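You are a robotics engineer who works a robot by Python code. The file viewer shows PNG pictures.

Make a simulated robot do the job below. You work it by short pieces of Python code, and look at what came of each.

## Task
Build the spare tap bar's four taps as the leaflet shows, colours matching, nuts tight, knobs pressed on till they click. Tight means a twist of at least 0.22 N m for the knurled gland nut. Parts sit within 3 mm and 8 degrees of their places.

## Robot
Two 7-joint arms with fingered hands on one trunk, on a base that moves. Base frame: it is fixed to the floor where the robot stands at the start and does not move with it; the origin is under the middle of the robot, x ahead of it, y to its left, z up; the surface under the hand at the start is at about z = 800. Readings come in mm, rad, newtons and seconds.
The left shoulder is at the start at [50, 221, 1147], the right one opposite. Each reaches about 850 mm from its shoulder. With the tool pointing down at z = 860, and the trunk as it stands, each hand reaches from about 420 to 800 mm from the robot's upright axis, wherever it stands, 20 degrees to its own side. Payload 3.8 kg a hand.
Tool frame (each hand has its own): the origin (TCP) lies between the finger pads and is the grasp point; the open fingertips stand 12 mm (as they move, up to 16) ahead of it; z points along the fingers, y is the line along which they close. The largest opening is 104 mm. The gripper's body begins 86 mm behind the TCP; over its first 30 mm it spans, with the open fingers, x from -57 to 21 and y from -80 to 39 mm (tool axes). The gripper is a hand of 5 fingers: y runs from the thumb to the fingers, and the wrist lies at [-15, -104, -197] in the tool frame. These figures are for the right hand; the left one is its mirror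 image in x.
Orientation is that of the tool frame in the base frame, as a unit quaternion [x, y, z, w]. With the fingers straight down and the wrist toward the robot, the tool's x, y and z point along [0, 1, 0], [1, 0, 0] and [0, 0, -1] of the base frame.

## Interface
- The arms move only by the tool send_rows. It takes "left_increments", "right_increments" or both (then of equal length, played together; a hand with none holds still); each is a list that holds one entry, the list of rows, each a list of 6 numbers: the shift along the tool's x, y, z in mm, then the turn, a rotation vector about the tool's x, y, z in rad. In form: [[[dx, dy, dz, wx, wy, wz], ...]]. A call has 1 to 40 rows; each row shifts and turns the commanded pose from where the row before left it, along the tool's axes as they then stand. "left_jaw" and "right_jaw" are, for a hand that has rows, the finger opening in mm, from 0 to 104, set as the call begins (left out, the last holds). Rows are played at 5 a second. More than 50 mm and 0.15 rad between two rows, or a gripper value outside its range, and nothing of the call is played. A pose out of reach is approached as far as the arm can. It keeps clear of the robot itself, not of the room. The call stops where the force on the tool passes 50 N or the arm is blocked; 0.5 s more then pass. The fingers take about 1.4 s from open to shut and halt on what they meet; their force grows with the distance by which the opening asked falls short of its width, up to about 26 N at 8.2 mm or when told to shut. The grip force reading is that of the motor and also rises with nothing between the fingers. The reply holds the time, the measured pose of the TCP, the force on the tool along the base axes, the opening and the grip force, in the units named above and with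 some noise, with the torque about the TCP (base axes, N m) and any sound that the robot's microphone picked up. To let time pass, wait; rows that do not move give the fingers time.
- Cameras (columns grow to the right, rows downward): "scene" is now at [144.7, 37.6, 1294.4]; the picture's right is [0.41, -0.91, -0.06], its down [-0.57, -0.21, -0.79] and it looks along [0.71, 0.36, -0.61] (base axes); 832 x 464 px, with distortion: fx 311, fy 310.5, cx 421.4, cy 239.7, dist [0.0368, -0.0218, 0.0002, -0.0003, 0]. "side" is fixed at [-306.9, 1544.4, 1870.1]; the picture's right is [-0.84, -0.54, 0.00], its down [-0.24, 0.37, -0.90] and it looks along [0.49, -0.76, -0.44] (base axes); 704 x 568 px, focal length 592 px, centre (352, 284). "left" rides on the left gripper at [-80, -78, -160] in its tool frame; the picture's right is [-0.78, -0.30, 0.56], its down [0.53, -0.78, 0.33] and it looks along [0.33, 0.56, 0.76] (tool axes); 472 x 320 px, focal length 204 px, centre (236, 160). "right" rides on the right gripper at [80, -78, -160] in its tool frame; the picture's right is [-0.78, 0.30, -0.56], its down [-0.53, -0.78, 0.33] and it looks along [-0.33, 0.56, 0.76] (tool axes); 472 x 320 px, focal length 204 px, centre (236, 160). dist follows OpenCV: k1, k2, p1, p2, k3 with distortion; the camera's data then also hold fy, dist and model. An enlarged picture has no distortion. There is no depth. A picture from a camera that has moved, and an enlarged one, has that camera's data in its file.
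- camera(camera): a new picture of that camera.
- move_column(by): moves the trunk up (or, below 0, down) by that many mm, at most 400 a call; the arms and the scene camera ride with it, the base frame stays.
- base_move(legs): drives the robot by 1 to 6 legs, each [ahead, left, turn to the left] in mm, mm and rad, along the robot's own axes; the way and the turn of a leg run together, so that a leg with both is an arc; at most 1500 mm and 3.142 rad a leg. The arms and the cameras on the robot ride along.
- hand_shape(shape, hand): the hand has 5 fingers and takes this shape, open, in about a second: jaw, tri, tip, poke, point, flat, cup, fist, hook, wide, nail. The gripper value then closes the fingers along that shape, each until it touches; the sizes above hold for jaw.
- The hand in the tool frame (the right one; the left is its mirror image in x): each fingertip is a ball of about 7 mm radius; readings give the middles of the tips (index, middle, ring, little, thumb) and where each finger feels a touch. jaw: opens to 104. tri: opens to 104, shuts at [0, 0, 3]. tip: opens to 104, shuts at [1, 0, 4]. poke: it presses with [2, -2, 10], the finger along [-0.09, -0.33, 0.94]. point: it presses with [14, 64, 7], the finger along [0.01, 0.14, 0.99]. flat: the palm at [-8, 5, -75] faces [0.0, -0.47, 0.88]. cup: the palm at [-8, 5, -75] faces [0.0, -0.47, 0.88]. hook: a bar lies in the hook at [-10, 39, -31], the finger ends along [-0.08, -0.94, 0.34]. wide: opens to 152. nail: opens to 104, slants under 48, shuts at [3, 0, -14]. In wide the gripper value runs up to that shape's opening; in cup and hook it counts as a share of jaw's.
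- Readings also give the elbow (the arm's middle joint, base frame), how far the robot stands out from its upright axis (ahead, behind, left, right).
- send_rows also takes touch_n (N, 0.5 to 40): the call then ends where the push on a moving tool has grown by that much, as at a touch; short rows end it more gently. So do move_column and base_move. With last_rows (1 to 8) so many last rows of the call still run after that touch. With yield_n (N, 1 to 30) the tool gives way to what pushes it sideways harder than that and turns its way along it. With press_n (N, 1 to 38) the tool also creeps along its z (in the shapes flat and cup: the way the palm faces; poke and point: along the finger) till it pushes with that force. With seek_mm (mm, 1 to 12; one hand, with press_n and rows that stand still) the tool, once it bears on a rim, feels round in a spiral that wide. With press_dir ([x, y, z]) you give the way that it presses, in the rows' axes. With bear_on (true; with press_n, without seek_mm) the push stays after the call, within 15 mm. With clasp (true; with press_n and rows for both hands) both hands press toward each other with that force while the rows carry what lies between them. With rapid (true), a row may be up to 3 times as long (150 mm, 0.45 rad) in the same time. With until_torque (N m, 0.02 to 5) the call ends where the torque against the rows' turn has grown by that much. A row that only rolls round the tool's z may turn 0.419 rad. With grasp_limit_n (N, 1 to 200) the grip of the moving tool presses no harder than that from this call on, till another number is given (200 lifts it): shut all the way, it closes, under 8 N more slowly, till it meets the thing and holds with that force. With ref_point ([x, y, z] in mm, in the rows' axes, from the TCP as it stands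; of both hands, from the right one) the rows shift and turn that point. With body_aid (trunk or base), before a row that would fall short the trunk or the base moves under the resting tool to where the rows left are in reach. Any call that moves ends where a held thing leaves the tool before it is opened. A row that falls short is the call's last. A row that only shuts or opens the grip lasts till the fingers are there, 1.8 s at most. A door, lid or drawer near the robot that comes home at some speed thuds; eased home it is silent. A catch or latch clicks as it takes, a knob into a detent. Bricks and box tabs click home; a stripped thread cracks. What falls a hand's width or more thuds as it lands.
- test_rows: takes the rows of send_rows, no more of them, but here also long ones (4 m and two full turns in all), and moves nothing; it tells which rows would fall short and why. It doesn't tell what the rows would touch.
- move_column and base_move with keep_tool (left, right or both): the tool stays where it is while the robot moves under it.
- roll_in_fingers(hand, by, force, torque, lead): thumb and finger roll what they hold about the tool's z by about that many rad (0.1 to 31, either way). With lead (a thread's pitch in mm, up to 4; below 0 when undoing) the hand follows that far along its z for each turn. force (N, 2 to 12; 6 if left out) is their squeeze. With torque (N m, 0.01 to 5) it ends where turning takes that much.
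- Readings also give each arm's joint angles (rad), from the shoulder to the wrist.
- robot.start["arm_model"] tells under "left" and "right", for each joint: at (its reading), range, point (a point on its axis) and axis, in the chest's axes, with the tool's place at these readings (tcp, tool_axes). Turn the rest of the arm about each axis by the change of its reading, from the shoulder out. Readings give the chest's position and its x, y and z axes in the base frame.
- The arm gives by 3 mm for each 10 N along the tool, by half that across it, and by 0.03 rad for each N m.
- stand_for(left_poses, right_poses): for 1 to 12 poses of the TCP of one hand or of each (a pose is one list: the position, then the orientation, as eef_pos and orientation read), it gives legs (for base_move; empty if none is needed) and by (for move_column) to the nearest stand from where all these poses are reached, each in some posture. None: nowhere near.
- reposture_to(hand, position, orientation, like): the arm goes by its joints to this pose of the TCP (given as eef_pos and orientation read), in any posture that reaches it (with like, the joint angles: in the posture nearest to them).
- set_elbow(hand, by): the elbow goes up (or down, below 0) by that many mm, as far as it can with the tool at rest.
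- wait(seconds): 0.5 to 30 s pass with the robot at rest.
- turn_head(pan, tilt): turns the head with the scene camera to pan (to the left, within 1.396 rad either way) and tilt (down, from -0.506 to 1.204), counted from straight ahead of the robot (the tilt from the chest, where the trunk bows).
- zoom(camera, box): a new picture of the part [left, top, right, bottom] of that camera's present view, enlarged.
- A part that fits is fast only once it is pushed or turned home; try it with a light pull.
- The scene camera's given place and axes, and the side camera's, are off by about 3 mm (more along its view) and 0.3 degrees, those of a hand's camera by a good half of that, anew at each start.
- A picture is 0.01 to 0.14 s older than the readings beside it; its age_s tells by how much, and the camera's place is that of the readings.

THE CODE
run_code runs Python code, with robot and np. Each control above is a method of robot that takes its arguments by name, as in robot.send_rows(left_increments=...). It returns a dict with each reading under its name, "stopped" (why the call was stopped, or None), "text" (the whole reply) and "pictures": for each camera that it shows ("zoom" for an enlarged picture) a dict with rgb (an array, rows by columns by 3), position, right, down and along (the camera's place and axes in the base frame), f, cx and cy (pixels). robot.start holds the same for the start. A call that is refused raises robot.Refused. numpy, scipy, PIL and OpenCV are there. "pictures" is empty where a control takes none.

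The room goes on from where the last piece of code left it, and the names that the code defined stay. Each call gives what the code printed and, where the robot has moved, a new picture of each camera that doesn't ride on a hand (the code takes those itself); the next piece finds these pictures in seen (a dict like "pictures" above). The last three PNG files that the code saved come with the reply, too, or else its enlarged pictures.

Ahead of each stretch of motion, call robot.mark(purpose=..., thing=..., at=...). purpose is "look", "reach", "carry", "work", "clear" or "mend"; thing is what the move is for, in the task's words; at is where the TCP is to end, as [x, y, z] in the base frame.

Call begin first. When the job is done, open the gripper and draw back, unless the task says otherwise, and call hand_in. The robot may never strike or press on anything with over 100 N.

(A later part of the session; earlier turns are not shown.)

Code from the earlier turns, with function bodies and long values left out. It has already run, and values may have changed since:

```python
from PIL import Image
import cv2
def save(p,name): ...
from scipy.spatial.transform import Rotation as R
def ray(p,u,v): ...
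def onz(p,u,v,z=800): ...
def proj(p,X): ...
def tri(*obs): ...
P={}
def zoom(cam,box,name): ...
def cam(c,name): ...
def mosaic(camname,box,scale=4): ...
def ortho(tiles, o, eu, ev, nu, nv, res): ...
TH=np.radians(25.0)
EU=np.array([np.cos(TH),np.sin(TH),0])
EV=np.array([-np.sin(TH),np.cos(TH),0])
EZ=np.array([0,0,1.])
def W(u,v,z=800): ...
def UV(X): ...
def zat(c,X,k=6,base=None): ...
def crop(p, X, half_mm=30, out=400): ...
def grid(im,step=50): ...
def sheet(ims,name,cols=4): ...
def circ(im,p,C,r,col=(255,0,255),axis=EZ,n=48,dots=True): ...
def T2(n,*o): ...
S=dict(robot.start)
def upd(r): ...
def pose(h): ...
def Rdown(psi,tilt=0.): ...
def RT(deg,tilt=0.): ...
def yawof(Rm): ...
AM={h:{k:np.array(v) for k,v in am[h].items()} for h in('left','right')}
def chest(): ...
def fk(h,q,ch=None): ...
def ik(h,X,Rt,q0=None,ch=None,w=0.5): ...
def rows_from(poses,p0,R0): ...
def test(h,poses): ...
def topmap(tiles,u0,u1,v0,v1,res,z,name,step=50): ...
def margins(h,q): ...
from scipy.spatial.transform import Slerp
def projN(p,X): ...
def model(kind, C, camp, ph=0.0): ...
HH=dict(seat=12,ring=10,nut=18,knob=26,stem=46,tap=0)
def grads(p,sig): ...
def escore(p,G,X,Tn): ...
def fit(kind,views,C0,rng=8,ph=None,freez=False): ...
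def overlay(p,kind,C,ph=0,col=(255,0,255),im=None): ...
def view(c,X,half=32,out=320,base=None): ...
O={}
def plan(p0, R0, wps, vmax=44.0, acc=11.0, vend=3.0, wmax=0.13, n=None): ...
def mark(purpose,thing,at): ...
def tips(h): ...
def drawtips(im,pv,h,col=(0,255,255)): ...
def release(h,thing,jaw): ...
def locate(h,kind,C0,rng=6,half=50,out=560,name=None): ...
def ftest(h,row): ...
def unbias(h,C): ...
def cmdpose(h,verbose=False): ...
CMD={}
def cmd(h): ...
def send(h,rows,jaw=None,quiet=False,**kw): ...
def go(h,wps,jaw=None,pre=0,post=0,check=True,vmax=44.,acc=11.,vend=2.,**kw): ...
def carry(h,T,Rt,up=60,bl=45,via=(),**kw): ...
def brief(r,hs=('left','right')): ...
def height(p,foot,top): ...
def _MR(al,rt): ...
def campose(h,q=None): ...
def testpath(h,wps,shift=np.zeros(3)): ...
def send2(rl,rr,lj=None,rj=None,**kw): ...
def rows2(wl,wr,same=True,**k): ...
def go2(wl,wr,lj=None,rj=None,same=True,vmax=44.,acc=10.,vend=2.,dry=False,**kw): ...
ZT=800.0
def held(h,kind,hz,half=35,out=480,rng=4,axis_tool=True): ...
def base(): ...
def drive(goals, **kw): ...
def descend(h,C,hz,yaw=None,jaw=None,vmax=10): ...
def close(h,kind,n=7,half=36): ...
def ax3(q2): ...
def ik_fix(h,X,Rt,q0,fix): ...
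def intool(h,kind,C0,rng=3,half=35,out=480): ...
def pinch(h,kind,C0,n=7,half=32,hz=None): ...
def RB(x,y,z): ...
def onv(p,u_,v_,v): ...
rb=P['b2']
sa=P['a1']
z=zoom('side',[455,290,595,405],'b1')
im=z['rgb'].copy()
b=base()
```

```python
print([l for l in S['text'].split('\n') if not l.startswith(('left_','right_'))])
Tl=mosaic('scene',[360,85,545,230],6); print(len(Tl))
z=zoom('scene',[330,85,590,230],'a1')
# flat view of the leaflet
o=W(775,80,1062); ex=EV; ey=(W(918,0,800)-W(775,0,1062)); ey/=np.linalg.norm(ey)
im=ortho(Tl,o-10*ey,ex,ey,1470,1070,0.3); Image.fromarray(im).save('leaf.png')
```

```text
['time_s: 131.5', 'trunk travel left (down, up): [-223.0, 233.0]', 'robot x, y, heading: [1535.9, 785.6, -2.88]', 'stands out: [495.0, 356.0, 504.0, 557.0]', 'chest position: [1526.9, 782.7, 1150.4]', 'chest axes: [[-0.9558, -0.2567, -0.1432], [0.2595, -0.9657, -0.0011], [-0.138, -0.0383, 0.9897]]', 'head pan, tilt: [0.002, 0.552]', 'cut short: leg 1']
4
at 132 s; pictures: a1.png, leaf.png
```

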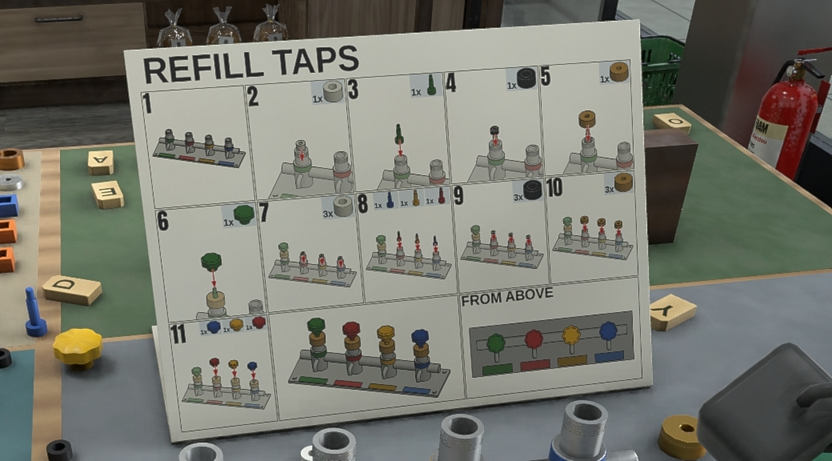

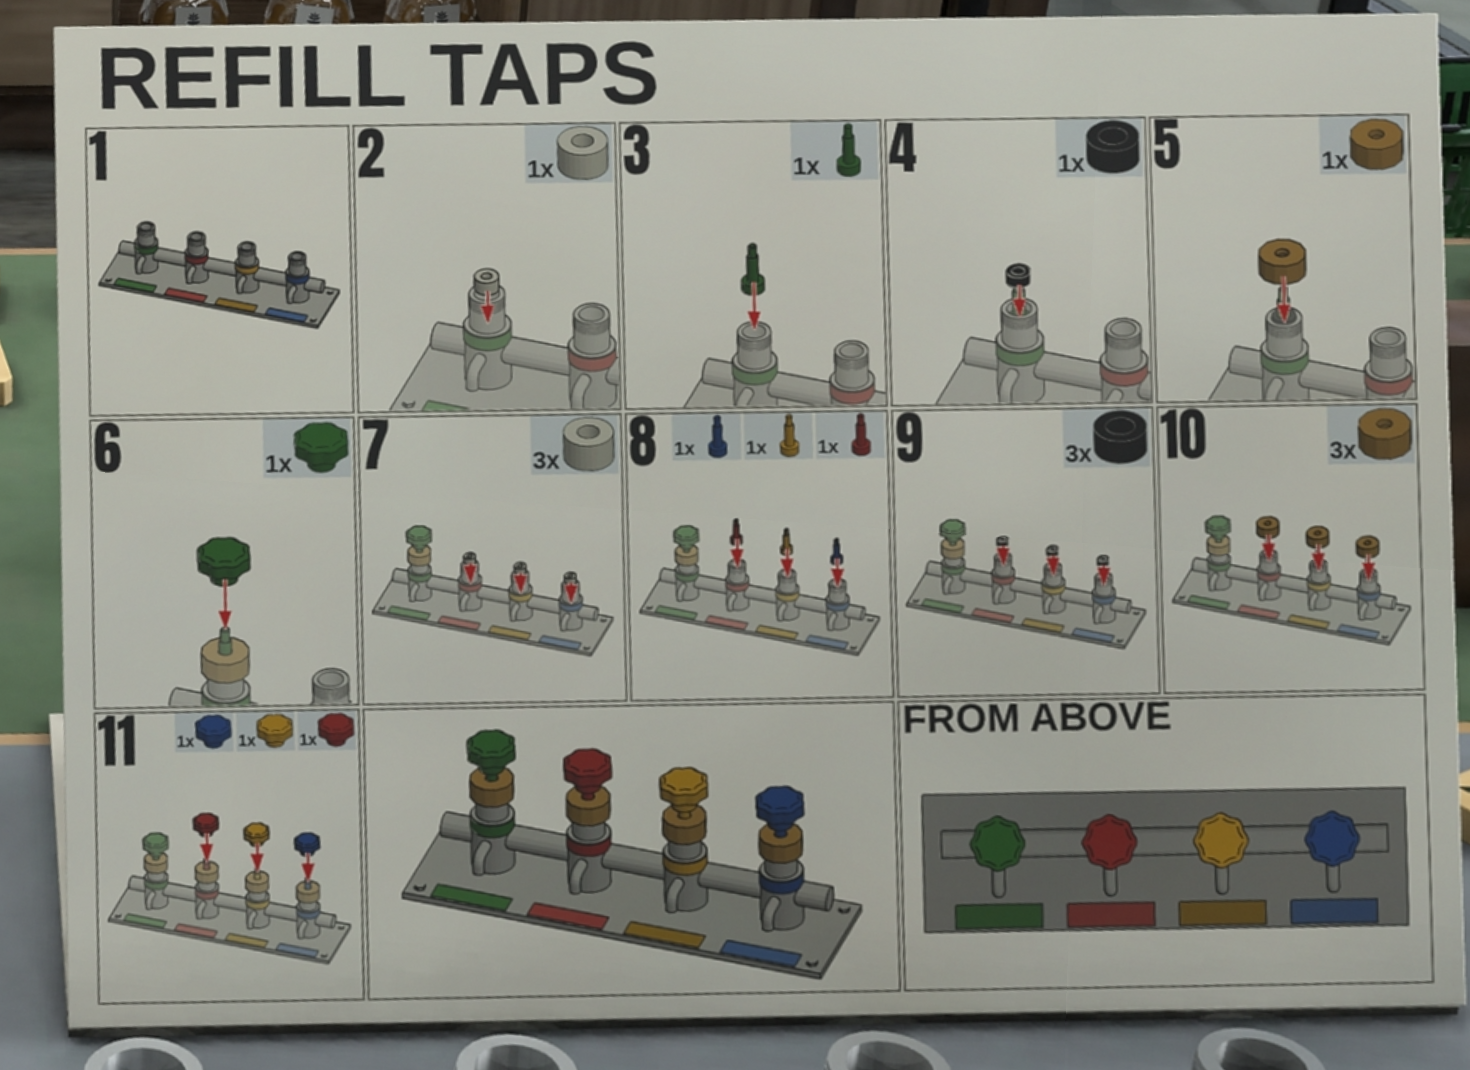

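```python
z=zoom('scene',[372,195,548,293],'a1'); Image.fromarray(grid(z['rgb'])).save('a1.png')
z=zoom('side',[125,345,242,440],'a2'); Image.fromarray(grid(z['rgb'])).save('a2.png')
z=zoom('scene',[60,170,380,370],'a3'); Image.fromarray(grid(z['rgb'])).save('a3.png')
```

```text
at 132 s; pictures: a1.png, a2.png, a3.png
```

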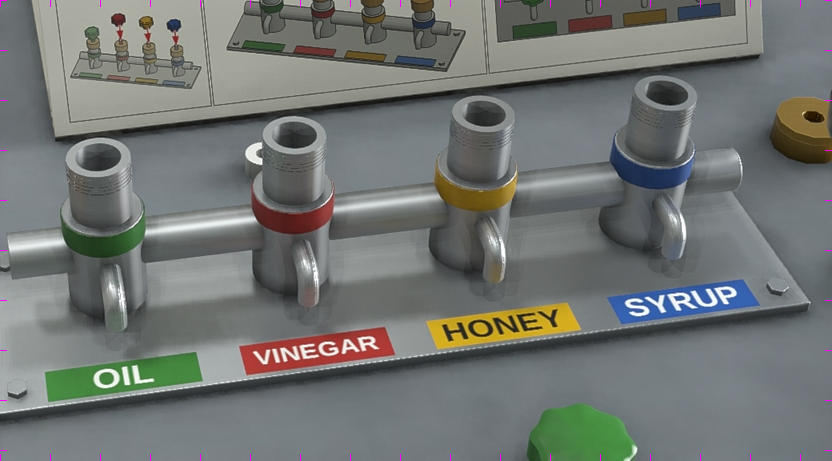

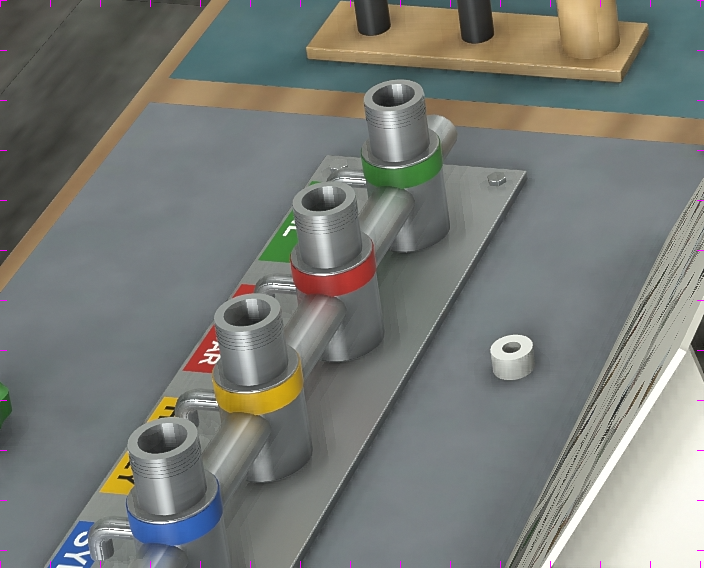

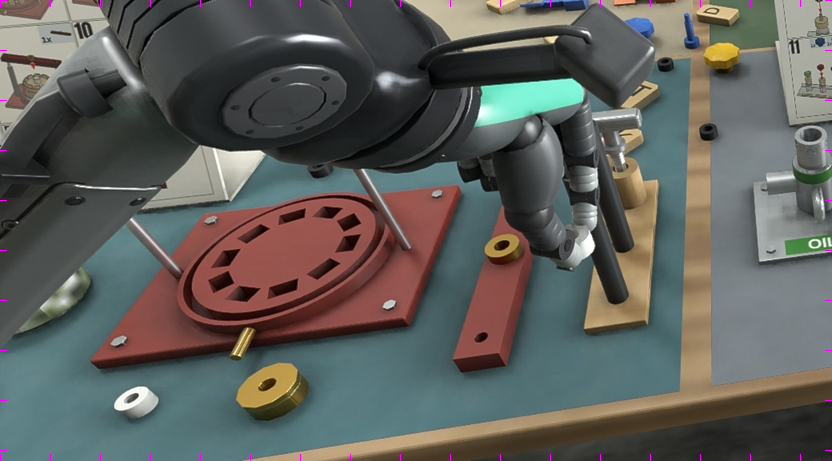

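```python
a1,a2,a3=P['a1'],P['a2'],P['a3']
TAP={}
for n,sc_,sd_ in [('green',(98,157),(394,96)),('red',(294,135),(324,199)),('yellow',(482,114),(248,312)),('blue',(665,94),(162,438))]:
    X,e=tri((a1,*sc_),(a2,*sd_)); TAP[n]=X; print(n,UV(X),np.array(e))
print('post feet',UV(onz(a3,617,297,810)),UV(onz(a3,624,247,810)),UV(onz(a3,627,200,810)),'rods',UV(onz(a3,407,248,815)),UV(onz(a3,180,275,815)))
print('edge',UV(onz(a3,400,440,800)),UV(onz(a3,800,378,800)))
zs=robot.zoom(camera='side',box=[160,265,277,365])['pictures']['zoom']
def h2(p,F,top):
    o,d=ray(p,*top); t=np.dot((F-o)[:2],d[:2])/np.dot(d[:2],d[:2]); return (o+t*d)[2]
print('post h',h2(zs,onz(zs,172,480,810),(147,273)),UV(onz(zs,172,480,810)),'screw',h2(zs,onz(zs,378,495,810),(368,350)),UV(onz(zs,378,495,810)),'rod',h2(zs,onz(zs,423,323,815),(400,75)),UV(onz(zs,423,323,815)))
ims=[]
g2=dict(gk=('knob',1200,300),nB=('nut',1192,-307),wB=('seat',1182,-406),k3=('ring',922,10),nA=('nut',997,510),yk=('knob',787,28),k1=('ring',763,-38),bs=('stem',716,-8))
for n,(k,u,v) in g2.items():
    p=view('scene',W(u,v,ZT+HH[k]/2),40,300); C,ph,s_=fit(k,[p],W(u,v,ZT),14); O[n]=dict(kind=k,C=C,ph=ph)
    print(n,UV(C),round(np.degrees(ph-TH),1),round(s_,2)); ims.append(overlay(p,k,C,ph))
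for n,(k,u,v) in dict(ys=('stem',1188,485),wA=('seat',968,208),gk=('knob',1200,295),k3=('ring',922,5)).items():
    p=view('side',W(u,v,ZT+HH[k]/2),40,300); C,ph,s_=fit(k,[p],W(u,v,ZT),14); O[n+'_side']=dict(kind=k,C=C,ph=ph)
    print(n,'side',UV(C),round(np.degrees(ph-TH),1),round(s_,2)); ims.append(overlay(p,k,C,ph))
sheet(ims,'s1',4)
ims=[grid(view('scene',TAP['green']-[0,0,15],30,600)['rgb']),grid(view('side',TAP['blue']-[0,0,15],30,600)['rgb'])]
sheet(ims,'s2')
```

```text
green [1053.4  115.3  888.5] [1.3 1.3]
red [1053.   205.1  888.8] [1.2 1.2]
yellow [1052.3  294.4  888.9] [1. 1.]
blue [1052.   384.4  889. ] [0.7 0.7]
post feet [1149.2  -62.4  810. ] [1090.5  -62.2  810. ] [1026.4  -65.3  810. ] rods [1063.8 -252.4  815. ] [1064.5 -435.   815. ]
edge [1249.7 -206.5  800. ] [1247.6   83.3  800. ]
post h 948.2227866012952 [1146.1  -64.9  810. ] screw 907.0186571901687 [1020.7  -65.3  810. ] rod 989.1288836958014 [1055.6 -256.8  815. ]
gk [1199.9  300.4  800. ] -18.9 2.65
nB [1197.6 -307.5  800. ] -11.3 3.36
wB [1188.1 -406.4  800. ] -24.0 3.75
k3 [922.5  11.4 800. ] -24.8 3.24
nA [994.4 508.8 800. ] -10.2 2.69
yk [786.9  28.8 800. ] 12.5 2.83
k1 [772.7 -42.6 800. ] -24.1 3.41
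bs [721.  -11.8 800. ] -27.1 2.79
ys side [1185.2  481.6  800. ] -24.6 2.71
wA side [967.  205.8 800. ] -24.6 3.73
gk side [1202.7  294.5  800. ] -19.2 2.31
k3 side [919.8   7.8 800. ] -24.1 2.56
at 132 s; pictures: s1.png, s2.png
```

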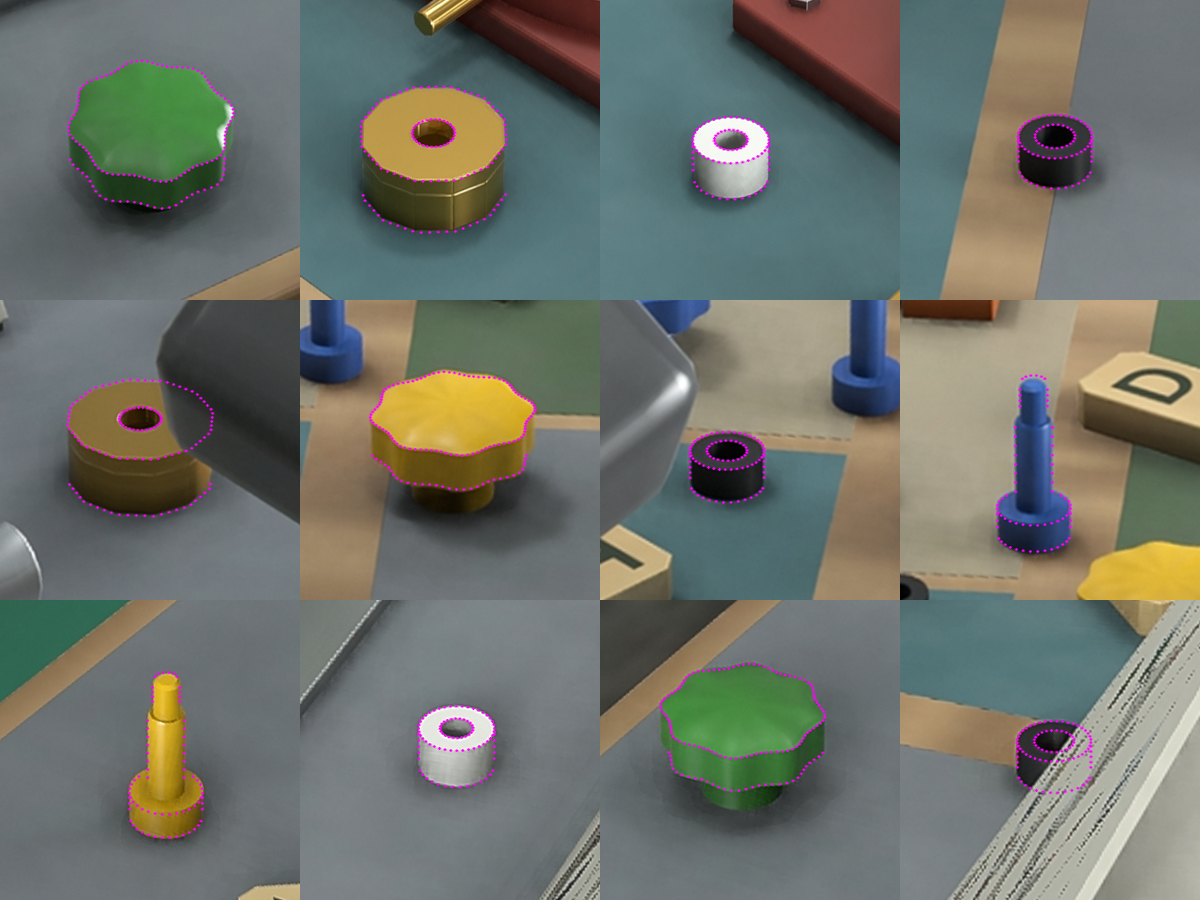

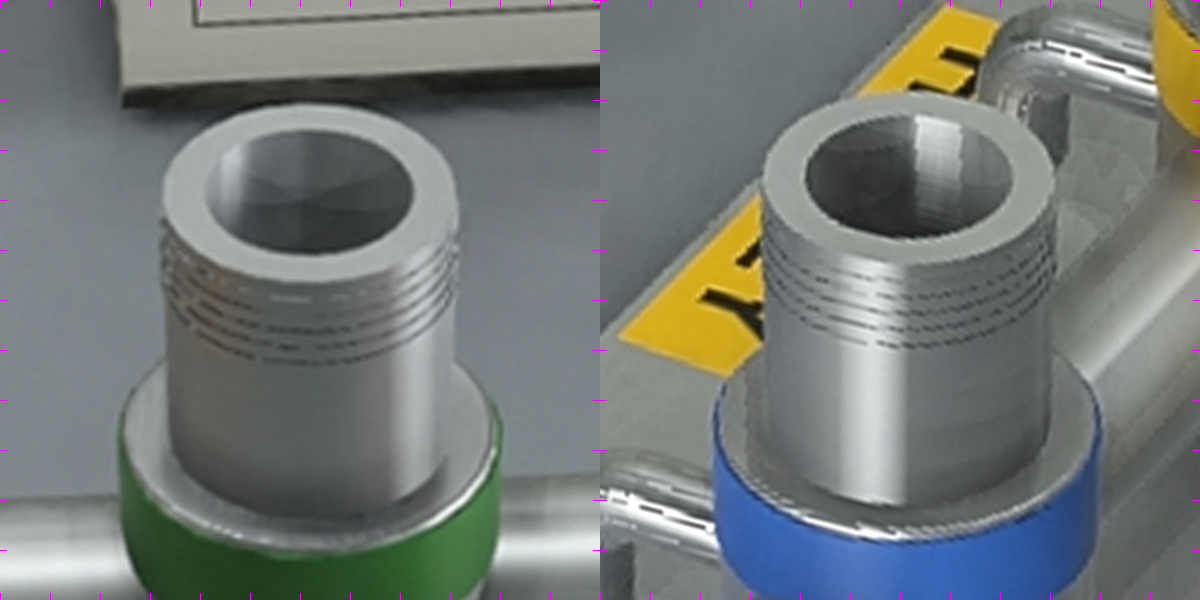

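```python
CH0=(np.array([12.0,0.1,1152.4]),np.array([[0.99,0,-0.1411],[0,1,0],[0.1411,0,0.99]]).T)
def chest_at(u,v,hd,dz=0):
    Rz=R.from_euler('z',TH+np.radians(hd)).as_matrix(); return W(u,v,0)+Rz@(CH0[0]+[0.2,3.4,dz-2]),Rz@CH0[1]
def jac(h,q,ch):
    m=AM[h]; Rm=np.eye(3); t=np.zeros(3); ps=[];ax=[]
    for i in range(7):
        a=m['axis'][i]/np.linalg.norm(m['axis'][i]); p=m['point'][i]; ps.append(Rm@p+t); ax.append(Rm@a)
        Ri=cv2.Rodrigues(a*(q[i]-m['at'][i]))[0]; t=Rm@(p-Ri@p)+t; Rm=Rm@Ri
    cp,cR=ch; X=cR@(Rm@m['tcp']+t)+cp; Rt=cR@Rm@m['tool_axes'].T; ps=np.array(ps)@cR.T+cp; ax=np.array(ax)@cR.T
    return X,Rt,np.vstack([np.cross(ax,X-ps).T/300,ax.T]),ps,ax
def step_ik(h,q,X,Rm,ch,qrest=None,k=0.,it=12):
    lo,hi=AM[h]['range'][:,0],AM[h]['range'][:,1]; q=np.array(q,float)
    for i in range(it):
        p,Rt,J,_,_=jac(h,q,ch); e=np.r_[(X-p)/300,cv2.Rodrigues(Rm@Rt.T)[0].ravel()]
        Jp=J.T@np.linalg.inv(J@J.T+1e-4*np.eye(6)); dq=Jp@e
        if k and i<it-3: dq+=(np.eye(7)-Jp@J)@(k*(qrest-q))
        dq*=min(1,0.25/(np.abs(dq).max()+1e-9)); q=np.clip(q+dq,lo,hi)
        if not k and np.linalg.norm(e)<1e-4: break
    p,Rt,_,_,_=jac(h,q,ch); return q,np.linalg.norm(X-p)+200*np.linalg.norm(cv2.Rodrigues(Rm@Rt.T)[0])
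qa=np.array([1.04,0.927,-0.553,2.306,0.953,-1.82,0.92])
data={'b':[0.784,0.593,-1.044,2.283,0.394,-1.562,0.902],'c':[1.494,2.265,-1.833,1.682,2.358,-0.794,-1.255],'d':[1.148,0.501,-0.682,1.164,0.632,-1.237,0.379],'e':[0.499,2.4,-1.651,2.075,0.97,0.417,0.737],'f':[0.859,0.834,-0.513,2.334,0.77,-1.819,0.887],'g':[-0.56,1.644,0.693,2.244,1.134,-1.056,0.85]}
mid=AM['left']['range'].mean(1)
for n,q in data.items():
    q=np.array(q); X,Rt,J,ps,_=jac('left',q,CH0); nv=np.linalg.svd(J)[2][-1]
    print(n,'null',np.round(nv,2).tolist(),'to start',round(nv@(qa-q),2),'to mid',round(nv@(mid-q),2),'elbow z',round(ps[3][2]))
X,Rt,J,ps,_=jac('left',qa,CH0); nv=np.linalg.svd(J)[2][-1]; print('a',np.round(nv,2).tolist(),round(nv@(mid-qa),2))
# pure least-motion run over the first moves
seq=[(W(509,16,850),-13),(W(511,15,820),-13),(W(511,15,875),-13),(W(760,-100,880),-24),(W(760,-100,820),-24),(W(760,-100,880),-24),(W(565,102,880),-10),(W(565,102,820),-10),(W(565,102,865),-10),(W(692,-80,865),-22),(W(692,-80,820),-22),(W(692,-80,895),-22),(W(367,-155,895),-45),(W(367,-155,860),-45)]
def run(h,q,ch,seq,qrest=None,k=0):
    X,Rt,_,_,_=jac(h,q,ch); R0=R.from_matrix(Rt); out=[]
    for T_,y in seq:
        R1=RT(y); n=int(max(np.linalg.norm(T_-X)/30,(R0.inv()*R1).magnitude()/0.1))+1; sl=Slerp([0,1],R.concatenate([R0,R1]))
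        for t in np.arange(1,n+1)/n:
            q,e=step_ik(h,q,X+t*(T_-X),sl(t).as_matrix(),ch,qrest,k); out.append((q,e))
        X,R0=T_,R1
    return out
o=run('left',qa,CH0,seq); print(np.round(o[-1][0],2).tolist(),data['b'])
seq2=[(W(367,-155,875),-45),(W(716,-143,875),-30),(W(716,-143,830),-30),(W(716,-143,890),-30),(W(385,-232,890),-50),(W(385,-232,830),-50),(W(385,-232,878),-50),(W(715,-8,878),-18),(W(715,-8,830),-18),(W(715,-8,900),-18),(W(600,230,965),-25),(W(455,476,930),-38),(W(455,476,842),-38)]
o=run('left',np.array(data['b']),CH0,seq2); print(np.round(o[-1][0],2).tolist(),data['c'])
o=run('left',np.array(data['c']),CH0,[(W(460,472,930),-38),(W(595,230,970),-25),(W(738,-72,895),-23)]); print(np.round(o[-1][0],2).tolist(),data['d'])
```

```text
b null [0.57, 0.28, -0.51, 0.0, 0.29, 0.19, 0.46] to start 0.11 to mid -0.55 elbow z 951
c null [0.61, 0.11, -0.15, 0.0, -0.62, -0.26, 0.36] to start 1.32 to mid 0.96 elbow z 1175
d null [0.28, 0.3, -0.68, 0.0, 0.48, 0.21, 0.3] to start 0.21 to mid -0.52 elbow z 1025
e null [0.5, 0.03, -0.16, -0.0, -0.66, -0.27, 0.46] to start 0.76 to mid 0.32 elbow z 1329
f null [0.4, 0.48, -0.46, 0.0, 0.37, 0.35, 0.37] to start 0.22 to mid -0.08 elbow z 1008
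g null [0.69, 0.06, -0.72, -0.0, 0.03, 0.06, 0.03] to start 1.9 to mid 1.48 elbow z 1163
a [0.45, 0.44, -0.52, 0.0, 0.34, 0.38, 0.28] -0.17
[0.78, 0.59, -1.04, 2.29, 0.39, -1.57, 0.9] [0.784, 0.593, -1.044, 2.283, 0.394, -1.562, 0.902]
[1.45, 2.26, -1.82, 1.68, 2.4, -0.78, -1.28] [1.494, 2.265, -1.833, 1.682, 2.358, -0.794, -1.255]
[1.14, 0.51, -0.69, 1.19, 0.63, -1.24, 0.4] [1.148, 0.501, -0.682, 1.164, 0.632, -1.237, 0.379]
at 132 s; pictures: none, as the robot has not moved
```

```python
def hand_spheres(h,w=30):
    a=w/2
    s=[(0,a+7,4,8),(0,a+13,-14,10),(-2,max(a+20,34),-40,11),(-5,max(a+18,38),-62,12),(-8,40,-85,16),
       (0,-a-7,3,8),(0,-a-15,-20,11),(0,min(-a-20,-36),-42,12),(0,min(-a-22,-42),-65,16),(-3,-46,-100,22),
       (11,35,-38,12),(28,33,-42,12),(45,28,-50,12),(10,8,-36,11),(26,5,-42,11),(40,3,-50,11),(12,38,-85,14),(30,36,-85,14),(45,30,-88,14),
       (0,10,-108,26),(32,8,-108,26),(15,-25,-125,38),(15,-60,-158,48),(-80,-78,-165,30),(-50,-82,-172,18)]
    s=np.array(s,float)
    if h=='right': s[:,0]*=-1
    return s
def body(h,q,ch,w=30):
    X,Rt,J,ps,ax=jac(h,q,ch); s=hand_spheres(h,w); out=[np.c_[X+s[:,:3]@Rt.T,s[:,3]]]
    t=np.linspace(0,1,7)[:,None]
    out.append(np.c_[ps[1]+t*(ps[3]-ps[1]),np.full(7,48)])
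    out.append(np.c_[ps[3]+np.array([[-22],[22]])*ax[3],[56,56]])
    t=np.linspace(0,1,12)[:,None]
    out.append(np.c_[ps[3]+t*(ps[5]-ps[3]),np.full(12,34)])
    out.append(np.c_[ps[5]+np.array([[-22],[22]])*ax[5],[40,40]])
    return np.vstack(out)
z=robot.zoom(camera='side',box=[0,190,200,400])['pictures']['zoom']; im=z['rgb'].copy()
z2=robot.zoom(camera='scene',box=[0,90,420,400])['pictures']['zoom']; im2=z2['rgb'].copy()
for zz,ii in((z,im),(z2,im2)):
  for h in('left','right'):
    for s_ in body(h,np.array(S[h+'_joint angles']),chest(),16):
        D=s_[:3]-zz['position']; dep=D@zz['along']
        if dep<100: continue
        c=proj(zz,s_[:3]); cv2.circle(ii,(int(c[0]),int(c[1])),int(s_[3]*zz['f']/dep),(255,0,255),1)
Image.fromarray(im).save('a1.png'); Image.fromarray(im2).save('a2.png')
print(S['left_joint angles'],S['right_joint angles'])
```

```text
[0.859, 0.833, -0.513, 2.334, 0.77, -1.819, 0.887] [1.138, 1.21, -0.833, 2.435, -2.133, 1.553, -2.063]
at 132 s; pictures: a1.png, a2.png
```

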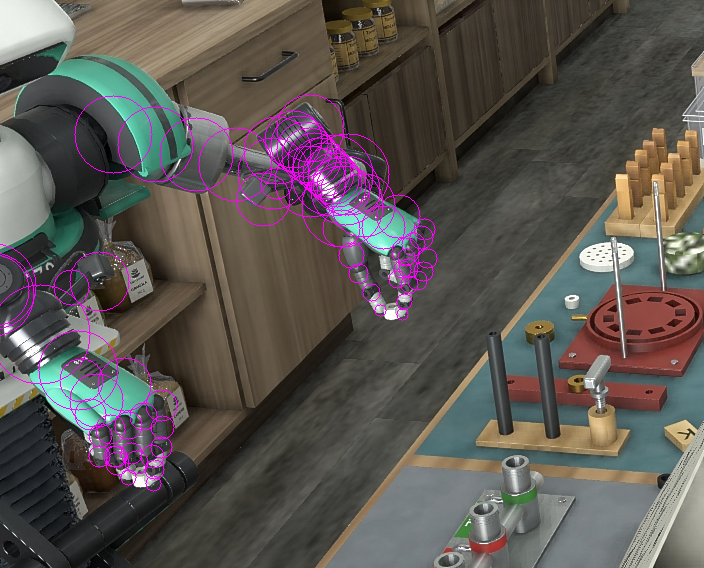

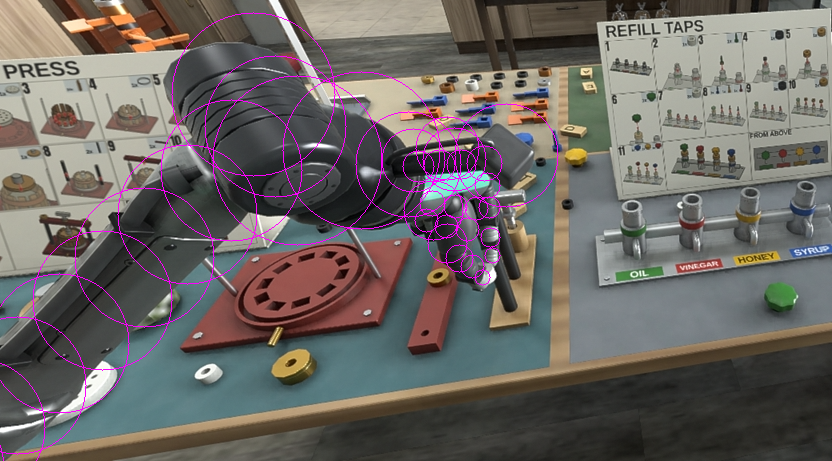

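```python
M_UV=np.array([EU,EV,EZ])
def segd(Pn,a,b):
    a=np.array(a,float);b=np.array(b,float); t=np.clip((Pn-a)@(b-a)/((b-a)@(b-a)),0,1); return np.linalg.norm(Pn-a-t[:,None]*(b-a),axis=1)
def boxd(Pn,lo,hi): return np.linalg.norm(np.maximum(np.maximum(np.array(lo)-Pn,Pn-np.array(hi)),0),axis=1)
def rectd(Pn,o,e1,e2):
    o=np.array(o,float);e1=np.array(e1,float);e2=np.array(e2,float); D=Pn-o
    a=np.clip(D@e1/(e1@e1),0,1); b=np.clip(D@e2/(e2@e2),0,1); return np.linalg.norm(D-a[:,None]*e1-b[:,None]*e2,axis=1)
TUV=dict(green=(1053.4,115.3),red=(1053,205.1),yellow=(1052.3,294.6),blue=(1052,384.4))
TOP=dict(green=889,red=889,yellow=889,blue=889)
EXTRA={}
def clear(B,skip=()):
    Pn=B[:,:3]@M_UV.T; r=B[:,3]; d={}
    d['post1']=segd(Pn,(1148,-63,800),(1148,-63,942))-9; d['post2']=segd(Pn,(1090,-63,800),(1090,-63,942))-9
    d['screw']=np.minimum(segd(Pn,(1023,-64,800),(1023,-64,850))-20,segd(Pn,(1023,-100,900),(1023,-28,900))-10)
    d['rod1']=segd(Pn,(1060,-254,800),(1060,-254,986))-5; d['rod2']=segd(Pn,(1062,-437,800),(1062,-437,986))-5
    d['redbase']=boxd(Pn,(975,-470,700),(1150,-222,830)); d['redbar']=boxd(Pn,(975,-180,700),(1200,-135,830))
    d['leaf1']=rectd(Pn,(916,92,800),(0,422,0),(-142,0,261))-2; d['leaf2']=rectd(Pn,(947,-462,800),(0,-422,0),(-142,0,261))-2
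    d['pegs']=boxd(Pn,(1105,-890,700),(1240,-640,945)); d['pipe']=segd(Pn,(1052,70,848),(1052,430,848))-10
    for n,(u,v) in TUV.items():
        d[n]=segd(Pn,(u,v,800),(u,v,TOP[n]-12))-(17 if TOP[n]<890 else 22)
    for n,(u,v,top,rr) in EXTRA.items(): d[n]=segd(Pn,(u,v,780),(u,v,top-rr*0.6))-rr
    best=(1e9,)
    for n,x in d.items():
        if n in skip: continue
        i=int(np.argmin(x-r))
        if x[i]-r[i]<best[0]: best=(round(float(x[i]-r[i])),n,i)
    return best
def RF(fy): return RT(180+fy)
def fyaw(Rm): return (yawof(Rm))%360-180
def sim(h,q,ch,wps,w=30,skip=(),vmax=44.):
    X,Rt,_,_,_=jac(h,q,ch); ps=plan(X,R.from_matrix(Rt),wps,vmax=vmax,acc=30)
    cl=(1e9,); err=0; mg=9; q2=0; ez=1e9; rg=AM[h]['range']
    for X,Rm in ps:
        q,e=step_ik(h,q,X,Rm.as_matrix(),ch); err=max(err,e); q2=max(q2,q[1])
        m_=np.minimum(q-rg[:,0],rg[:,1]-q); 
        if m_.min()<mg: mg=m_.min(); mj=int(np.argmin(m_))+1
        c=clear(body(h,q,ch,w),skip)
        if c[0]<cl[0]: cl=c
    return q,dict(err=round(err,1),mg=round(mg,2),j=mj,q2=round(q2,2),cl=cl,elbow=np.round(UV(jac(h,q,ch)[3][3])).tolist())
def tapw(n,dz): return W(*TUV[n],889+dz)
qL=np.array(S['left_joint angles']); qR=np.array(S['right_joint angles'])
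def s1(u,v,fh,dz,q=qL,verbose=True):
    ch=chest_at(u,v,180+fh,dz); res=[]
    ty=-25
    moves=[('G',[(tapw('green',70),RF(ty),40),(tapw('green',12),None)],('green',)),
      ('gs',[(tapw('green',70),None,40),(W(950,-60,960),RF(0),80),(W(902,-321,920),RF(15),50),(W(902,-321,832),None)],('green',)),
      ('G',[(W(902,-321,930),None,50),(W(950,-60,975),RF(0),80),(tapw('green',75),RF(ty),30),(tapw('green',20),None)],('green',)),
      ('k4',[(tapw('green',75),None,40),(W(950,-60,960),RF(15),80),(W(915,-385,900),RF(50),50),(W(915,-385,812),None)],('green',)),
      ('G',[(W(915,-385,910),None,50),(W(950,-60,975),RF(15),80),(tapw('green',65),RF(ty),30),(tapw('green',30),None)],('green',))]
    for n,wps,sk in moves:
        q,r=sim('left',q,ch,wps,skip=sk); res.append((n,r))
        if verbose: print('  ',n,r)
    return q,res
for st in [(1500,20,0,0),(1500,20,0,70),(1500,-20,-10,70),(1500,60,0,70),(1500,-40,-15,100)]:
    print(st); s1(*st)
```

```text
(1500, 20, 0, 0)
   G {'err': np.float64(0.0), 'mg': np.float64(0.16), 'j': 6, 'q2': np.float64(0.79), 'cl': (22, 'post2', 5), 'elbow': [1213.0, -239.0, 974.0]}
   gs {'err': np.float64(0.0), 'mg': np.float64(0.27), 'j': 6, 'q2': np.float64(0.9), 'cl': (23, 'rod1', 47), 'elbow': [1315.0, -420.0, 997.0]}
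   G {'err': np.float64(0.0), 'mg': np.float64(0.25), 'j': 6, 'q2': np.float64(0.91), 'cl': (33, 'rod1', 47), 'elbow': [1209.0, -238.0, 978.0]}
   k4 {'err': np.float64(0.0), 'mg': np.float64(0.14), 'j': 6, 'q2': np.float64(0.87), 'cl': (17, 'leaf2', 12), 'elbow': [1308.0, -411.0, 991.0]}
   G {'err': np.float64(0.0), 'mg': np.float64(0.12), 'j': 6, 'q2': np.float64(0.87), 'cl': (20, 'leaf2', 11), 'elbow': [1206.0, -236.0, 982.0]}
(1500, 20, 0, 70)
   G {'err': np.float64(0.0), 'mg': np.float64(0.18), 'j': 4, 'q2': np.float64(0.8), 'cl': (34, 'pipe', 0), 'elbow': [1237.0, -247.0, 1016.0]}
   gs {'err': np.float64(0.0), 'mg': np.float64(0.41), 'j': 6, 'q2': np.float64(0.9), 'cl': (22, 'rod1', 47), 'elbow': [1319.0, -412.0, 1052.0]}
   G {'err': np.float64(0.0), 'mg': np.float64(0.39), 'j': 6, 'q2': np.float64(0.9), 'cl': (33, 'rod1', 47), 'elbow': [1233.0, -247.0, 1020.0]}
   k4 {'err': np.float64(0.0), 'mg': np.float64(0.28), 'j': 6, 'q2': np.float64(0.83), 'cl': (17, 'leaf2', 12), 'elbow': [1311.0, -397.0, 1042.0]}
   G {'err': np.float64(0.0), 'mg': np.float64(0.25), 'j': 6, 'q2': np.float64(0.83), 'cl': (20, 'leaf2', 11), 'elbow': [1230.0, -246.0, 1024.0]}
(1500, -20, -10, 70)
   G {'err': np.float64(0.0), 'mg': np.float64(0.19), 'j': 4, 'q2': np.float64(0.8), 'cl': (34, 'pipe', 0), 'elbow': [1196.0, -256.0, 1015.0]}
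   gs {'err': np.float64(0.0), 'mg': np.float64(0.33), 'j': 6, 'q2': np.float64(1.13), 'cl': (21, 'rod1', 47), 'elbow': [1293.0, -464.0, 1078.0]}
   G {'err': np.float64(0.0), 'mg': np.float64(0.31), 'j': 6, 'q2': np.float64(1.14), 'cl': (31, 'rod1', 47), 'elbow': [1193.0, -256.0, 1019.0]}
   k4 {'err': np.float64(0.0), 'mg': np.float64(0.19), 'j': 6, 'q2': np.float64(1.05), 'cl': (17, 'leaf2', 12), 'elbow': [1290.0, -449.0, 1057.0]}
   G {'err': np.float64(0.0), 'mg': np.float64(0.16), 'j': 6, 'q2': np.float64(1.05), 'cl': (20, 'leaf2', 11), 'elbow': [1190.0, -255.0, 1023.0]}
(1500, 60, 0, 70)
   G {'err': np.float64(0.0), 'mg': np.float64(0.18), 'j': 4, 'q2': np.float64(0.8), 'cl': (34, 'pipe', 0), 'elbow': [1250.0, -241.0, 1012.0]}
   gs {'err': np.float64(0.0), 'mg': np.float64(0.42), 'j': 6, 'q2': np.float64(0.94), 'cl': (23, 'rod1', 47), 'elbow': [1327.0, -380.0, 1057.0]}
   G {'err': np.float64(0.0), 'mg': np.float64(0.41), 'j': 6, 'q2': np.float64(0.95), 'cl': (34, 'rod1', 47), 'elbow': [1247.0, -241.0, 1016.0]}
   k4 {'err': np.float64(0.0), 'mg': np.float64(0.31), 'j': 6, 'q2': np.float64(0.88), 'cl': (17, 'leaf2', 12), 'elbow': [1317.0, -366.0, 1047.0]}
   G {'err': np.float64(0.0), 'mg': np.float64(0.29), 'j': 6, 'q2': np.float64(0.88), 'cl': (20, 'leaf2', 11), 'elbow': [1243.0, -240.0, 1019.0]}
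(1500, -40, -15, 100)
   G {'err': np.float64(0.0), 'mg': np.float64(0.19), 'j': 4, 'q2': np.float64(0.8), 'cl': (34, 'pipe', 0), 'elbow': [1187.0, -262.0, 1036.0]}
   gs {'err': np.float64(0.0), 'mg': np.float64(0.37), 'j': 6, 'q2': np.float64(1.24), 'cl': (21, 'rod1', 47), 'elbow': [1273.0, -480.0, 1119.0]}
   G {'err': np.float64(0.0), 'mg': np.float64(0.34), 'j': 6, 'q2': np.float64(1.25), 'cl': (31, 'rod1', 47), 'elbow': [1185.0, -262.0, 1038.0]}
   k4 {'err': np.float64(0.0), 'mg': np.float64(0.22), 'j': 6, 'q2': np.float64(1.12), 'cl': (17, 'leaf2', 12), 'elbow': [1276.0, -464.0, 1090.0]}
   G {'err': np.float64(0.0), 'mg': np.float64(0.19), 'j': 6, 'q2': np.float64(1.13), 'cl': (20, 'leaf2', 11), 'elbow': [1181.0, -261.0, 1041.0]}
at 132 s; pictures: none, as the robot has not moved
```

```python
def show(n,r): print('  ',n,'err',float(r['err']),'mg',float(r['mg']),'j',r['j'],'q2',float(r['q2']),r['cl'],r['elbow'])
def seqrun(h,q,ch,moves,verbose=True):
    res=[]
    for n,wps,sk in moves:
        q,r=sim(h,q,ch,wps,skip=sk,w=50 if n[0] in 'n' or n.endswith('k') else 30); res.append((n,r))
        if verbose: show(n,r)
    return q,res
def summ(res):
    e=max(res,key=lambda x:x[1]['err']); m=min(res,key=lambda x:x[1]['mg']); c=min(res,key=lambda x:x[1]['cl'][0]); q=max(res,key=lambda x:x[1]['q2'])
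    return f"err {e[1]['err']} {e[0]} | mg {m[1]['mg']} j{m[1]['j']} {m[0]} | cl {c[1]['cl']} {c[0]} | q2 {q[1]['q2']} {q[0]}"
q1,_=s1(1500,40,0,70,verbose=False)
def s0(u,v,fh,dz,q,verbose=False):
    ch=chest_at(u,v,180+fh,dz); G=('green',)
    # start: the tool rode back with the base
    mv=[('nB',[(W(1215,-150,985),RF(0),70),(W(1197,-307,900),RF(10),50),(W(1197,-307,815),None)],()),
        ('nG',[(W(1200,-300,985),None,90),(W(1170,20,1000),RF(-15),60),(tapw('green',75),RF(-25),30),(tapw('green',10),None)],G),
        ('gk',[(tapw('green',75),None,40),(W(1200,300,930),RF(-45),50),(W(1200,300,822),None)],G),
        ('Gk',[(W(1200,300,960),None,70),(tapw('green',95),RF(-25),30),(tapw('green',40),None)],G),
        ('wB',[(tapw('green',100),None,40),(W(1200,-60,1000),RF(0),80),(W(1188,-406,900),RF(20),60),(W(1188,-406,813),None)],G),
        ('R',[(W(1195,-400,990),None,90),(W(1190,30,1000),RF(-15),60),(tapw('red',90),RF(-30),30),(tapw('red',12),None)],('red',))]
    return seqrun('left',q,ch,mv,verbose)
for st in [(1620,40,0,70),(1660,40,0,70),(1620,80,10,70),(1600,100,10,70),(1640,60,-10,70)]:
    q0,res=s0(*st,q1); print('S0',st,summ(res))
def s2(u,v,fh,dz,q,verbose=False):
    ch=chest_at(u,v,180+fh,dz); mv=[]; last='red'
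    sh=UV(jac('left',q,ch)[3][1])
    for n,(pu,pv),z,fy,tp in [('rs',(716,-144),832,None,'red'),('bs',(716,-9),832,None,'blue'),('k3',(922,10),812,-20,'blue'),('k1',(765,-39),812,None,'yellow'),('k2',(782,-157),812,35,'red'),('nC',(737,-223),815,None,'yellow'),('nD',(739,-285),815,None,'red'),('bk',(694,-79),822,None,'blue'),('yk',(787,29),822,-28,'yellow'),('rk',(760,-98),822,None,'red')]:
        if fy is None: fy=np.degrees(np.arctan2(sh[1]-pv,sh[0]-pu))
        tu,tv=TUV[tp]; ty=np.degrees(np.arctan2(sh[1]-tv,sh[0]-tu))*0.9
        mv.append((n,[(tapw(last,95),None,40),(W(970,30,985),RF(-20),80),(W(pu,pv,900),RF(fy),50),(W(pu,pv,z),None)],(last,)))
        mv.append((n+'>'+tp,[(W(pu,pv,910),None,50),(W(970,30,995),RF(-20),80),(tapw(tp,95),RF(ty),40),(tapw(tp,20),None)],(tp,))); last=tp
    return seqrun('left',q,ch,mv,verbose)
TOP['green']=950
q0,_=s0(1620,40,0,70,q1)
for st in [(1495,40,-25,70),(1495,40,-25,30),(1495,0,-30,70),(1495,80,-30,70),(1495,40,-35,70),(1495,100,-20,40)]:
    ch=chest_at(st[0],st[1],180+st[2],st[3]); X,Rt,_,_,_=jac('left',q0,ch)
    q,_=sim('left',q0,ch,[(tapw('red',95),RF(-45))])
    _,res=s2(*st,q); print('S2',st,summ(res))
TOP['green']=889
```

```text
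S0 (1620, 40, 0, 70) err 399.9 R | mg 0.0 j2 R | cl (0, 'redbase', 1) nB | q2 2.57 R
S0 (1660, 40, 0, 70) err 0.0 nB | mg 0.15 j2 gk | cl (0, 'redbase', 1) nB | q2 1.78 R
S0 (1620, 80, 10, 70) err 0.0 nB | mg 0.16 j2 gk | cl (0, 'redbase', 1) nB | q2 1.44 R
S0 (1600, 100, 10, 70) err 0.0 nB | mg 0.11 j4 nB | cl (0, 'redbase', 1) nB | q2 1.62 R
S0 (1640, 60, -10, 70) err 404.3 gk | mg 0.0 j4 nB | cl (0, 'redbase', 1) nB | q2 2.57 nG
S2 (1495, 40, -25, 70) err 667.7 yk | mg 0.0 j1 rs | cl (-16, 'leaf1', 16) yk | q2 2.57 rs>red
S2 (1495, 40, -25, 30) err 292.8 bs>blue | mg 0.0 j1 rs | cl (4, 'leaf1', 23) bs | q2 2.57 rs>red
S2 (1495, 0, -30, 70) err 679.0 yk | mg 0.0 j1 rs | cl (-9, 'leaf1', 3) yk>yellow | q2 2.57 rs>red
S2 (1495, 80, -30, 70) err 185.9 bs>blue | mg 0.0 j1 rs | cl (-4, 'leaf1', 23) bs | q2 2.57 bs>blue
S2 (1495, 40, -35, 70) err 187.3 bs>blue | mg 0.0 j1 rs | cl (1, 'leaf1', 23) bs | q2 2.57 bs>blue
S2 (1495, 100, -20, 40) err 726.0 yk | mg 0.0 j1 rs | cl (-13, 'leaf1', 12) yk | q2 2.57 rs>red
at 132 s; pictures: none, as the robot has not moved
```

```python
_clear_src=None
def clear(B,skip=()):
    Pn=B[:,:3]@M_UV.T; r=B[:,3]; d={}
    d['post1']=segd(Pn,(1148,-63,800),(1148,-63,942))-9; d['post2']=segd(Pn,(1090,-63,800),(1090,-63,942))-9
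    d['screw']=np.minimum(segd(Pn,(1023,-64,800),(1023,-64,850))-20,segd(Pn,(1023,-100,900),(1023,-28,900))-10)
    d['rod1']=segd(Pn,(1060,-254,800),(1060,-254,986))-5; d['rod2']=segd(Pn,(1062,-437,800),(1062,-437,986))-5
    rr=np.hypot(Pn[:,0]-1062,Pn[:,1]+345)
    d['redbase']=np.minimum(boxd(Pn,(975,-470,700),(1150,-222,815)),np.hypot(np.maximum(rr-82,0),np.maximum(Pn[:,2]-832,0)))
    d['pin']=segd(Pn,(1140,-345,822),(1180,-345,822))-5
    d['redbar']=boxd(Pn,(975,-180,700),(1200,-135,830))
    d['leaf1']=rectd(Pn,(916,92,800),(0,422,0),(-142,0,261))-2; d['leaf2']=rectd(Pn,(947,-462,800),(0,-422,0),(-142,0,261))-2
    d['pegs']=boxd(Pn,(1105,-890,700),(1240,-640,945)); d['pipe']=segd(Pn,(1052,70,848),(1052,430,848))-10
    for n,(u,v) in TUV.items():
        d[n]=segd(Pn,(u,v,800),(u,v,TOP[n]-12))-(17 if TOP[n]<890 else 22)
    for n,(u,v,top,r_) in EXTRA.items(): d[n]=segd(Pn,(u,v,780),(u,v,top-r_*0.6))-r_
    best=(1e9,)
    for n,x in d.items():
        if n in skip: continue
        i=int(np.argmin(x-r))
        if x[i]-r[i]<best[0]: best=(round(float(x[i]-r[i])),n,i)
    return best
for st in [(1660,80,10,70),(1680,60,10,70),(1650,60,15,70),(1680,40,5,70),(1640,100,20,70)]:
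    q0,res=s0(*st,q1); print('S0',st,summ(res),np.round(q0,2).tolist())
q0,_=s0(1660,60,10,70,q1,True)
TOP['green']=950
for st in [(1495,40,-25,70),(1495,40,-25,30),(1495,0,-30,70),(1495,80,-30,70),(1495,-20,-20,30),(1495,0,-25,50)]:
    ch=chest_at(st[0],st[1],180+st[2],st[3])
    q,_=ik('left',tapw('red',95),RF(-45),qL,ch)
    _,res=s2(*st,q); print('S2',st,summ(res))
TOP['green']=889
```

```text
S0 (1660, 80, 10, 70) err 0.0 nB | mg 0.07 j2 R | cl (7, 'redbase', 1) nB | q2 1.24 R [1.25, -0.33, -1.13, 0.73, 0.67, -0.98, 0.31]
S0 (1680, 60, 10, 70) err 62.0 R | mg 0.0 j2 gk | cl (7, 'redbase', 1) nB | q2 1.18 R [1.37, -0.4, -1.28, 0.5, 0.88, -0.87, 0.28]
S0 (1650, 60, 15, 70) err 101.7 R | mg 0.0 j2 gk | cl (-14, 'green', 5) R | q2 1.17 R [1.38, -0.4, -1.39, 0.53, 0.94, -0.86, 0.32]
S0 (1680, 40, 5, 70) err 42.7 R | mg 0.0 j2 gk | cl (7, 'redbase', 1) nB | q2 1.31 R [1.35, -0.4, -1.12, 0.42, 0.73, -0.88, 0.27]
S0 (1640, 100, 20, 70) err 60.7 R | mg 0.0 j2 gk | cl (7, 'redbase', 1) nB | q2 0.98 R [1.31, -0.4, -1.31, 0.66, 0.84, -0.91, 0.26]
   nB err 0.0 mg 0.31 j 4 q2 1.07 (7, 'redbase', 1) [1607.0, -418.0, 1064.0]
   nG err 0.0 mg 0.3 j 2 q2 1.1 (12, 'redbase', 0) [1388.0, -160.0, 1080.0]
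   gk err 0.0 mg 0.01 j 2 q2 0.0 (52, 'pipe', 0) [1426.0, -69.0, 1052.0]
   Gk err 0.0 mg 0.02 j 2 q2 0.0 (64, 'pipe', 0) [1383.0, -163.0, 1088.0]
   wB err 0.0 mg 0.31 j 2 q2 1.15 (7, 'redbase', 1) [1610.0, -428.0, 1080.0]
   R err 16.8 mg 0.0 j 2 q2 1.22 (14, 'redbase', 0) [1387.0, -75.0, 1120.0]
S2 (1495, 40, -25, 70) err 0.0 rs | mg 0.25 j4 k2>red | cl (7, 'leaf1', 23) bs | q2 1.4 nD>red
S2 (1495, 40, -25, 30) err 0.0 rs | mg 0.24 j4 nD>red | cl (2, 'rod1', 37) k2 | q2 1.4 nD
S2 (1495, 0, -30, 70) err 0.0 rs | mg 0.25 j4 k2>red | cl (11, 'leaf1', 23) bs | q2 1.53 nD>red
S2 (1495, 80, -30, 70) err 185.9 bs>blue | mg 0.0 j1 bs | cl (-4, 'leaf1', 23) bs | q2 2.57 bs>blue
S2 (1495, -20, -20, 30) err 0.0 rs | mg 0.14 j2 bs>blue | cl (-7, 'rod1', 37) k2 | q2 1.06 nD
S2 (1495, 0, -25, 50) err 0.0 rs | mg 0.31 j6 bs>blue | cl (3, 'rod1', 37) k2 | q2 1.26 nD
at 132 s; pictures: none, as the robot has not moved
```

```python
mark('carry','white seat',tapw('green',14))
r=upd(robot.move_column(by=70)); CMD.clear(); brief(r)
drive([(1502,40,-180)])
print(S['chest position'],S['chest axes'],S['trunk travel left (down, up)'])
print(UV(chest()[0]),UV(chest_at(1502,40,180,70)[0]))
ims=[]
for n in TUV:
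    p=view('scene',tapw(n,-8),30,300); TAPR,TAPI=14.6,10.35
    C,ph,s_=fit('tap',[p],tapw(n,0),8); print(n,UV(C),round(s_,2)); ims.append(overlay(p,'tap',C))
sheet(ims,'s1')
```

```text
t133.0 left [1251.3  -31.9 1058.3] err  yaw 170.3 tilt 0.0 F [-0.4, -0.1, -0.8] w 13.7 g 5.8 stop None
t133.0 right [1342.7  327.1 1053.6] err  yaw 170.0 tilt 0.4 F [0.0, -0.6, 0.4] w 9.9 g 6.4 stop None
legs [[219.54, 42.2, 0.17]]
base [1511.    39.1] -179.87
t135.7 left [1053.8 -135.1 1056.9] err  yaw -179.8 tilt 0.0 F [-0.4, -0.4, -0.6] w 13.7 g 5.8 stop None
t135.7 right [1082.2  235.9 1054.7] err  yaw -179.9 tilt 0.4 F [0.1, -0.5, -0.6] w 11.8 g 7.1 stop None
[1355.4, 675.9, 1222.3] [[-0.9038, -0.4219, -0.0724], [0.423, -0.9061, -0.0002], [-0.0655, -0.0308, 0.9974]] [-293.0, 163.0]
[1514.1   39.8 1222.3] [1489.8   36.5 1220.4]
green [1054.4  118.1  889. ] 2.77
red [1053.3  207.9  889. ] 2.49
yellow [1052.1  297.7  889. ] 2.26
blue [1051.1  388.1  889. ] 2.64
at 136 s; pictures: scene, side, s1.png
```

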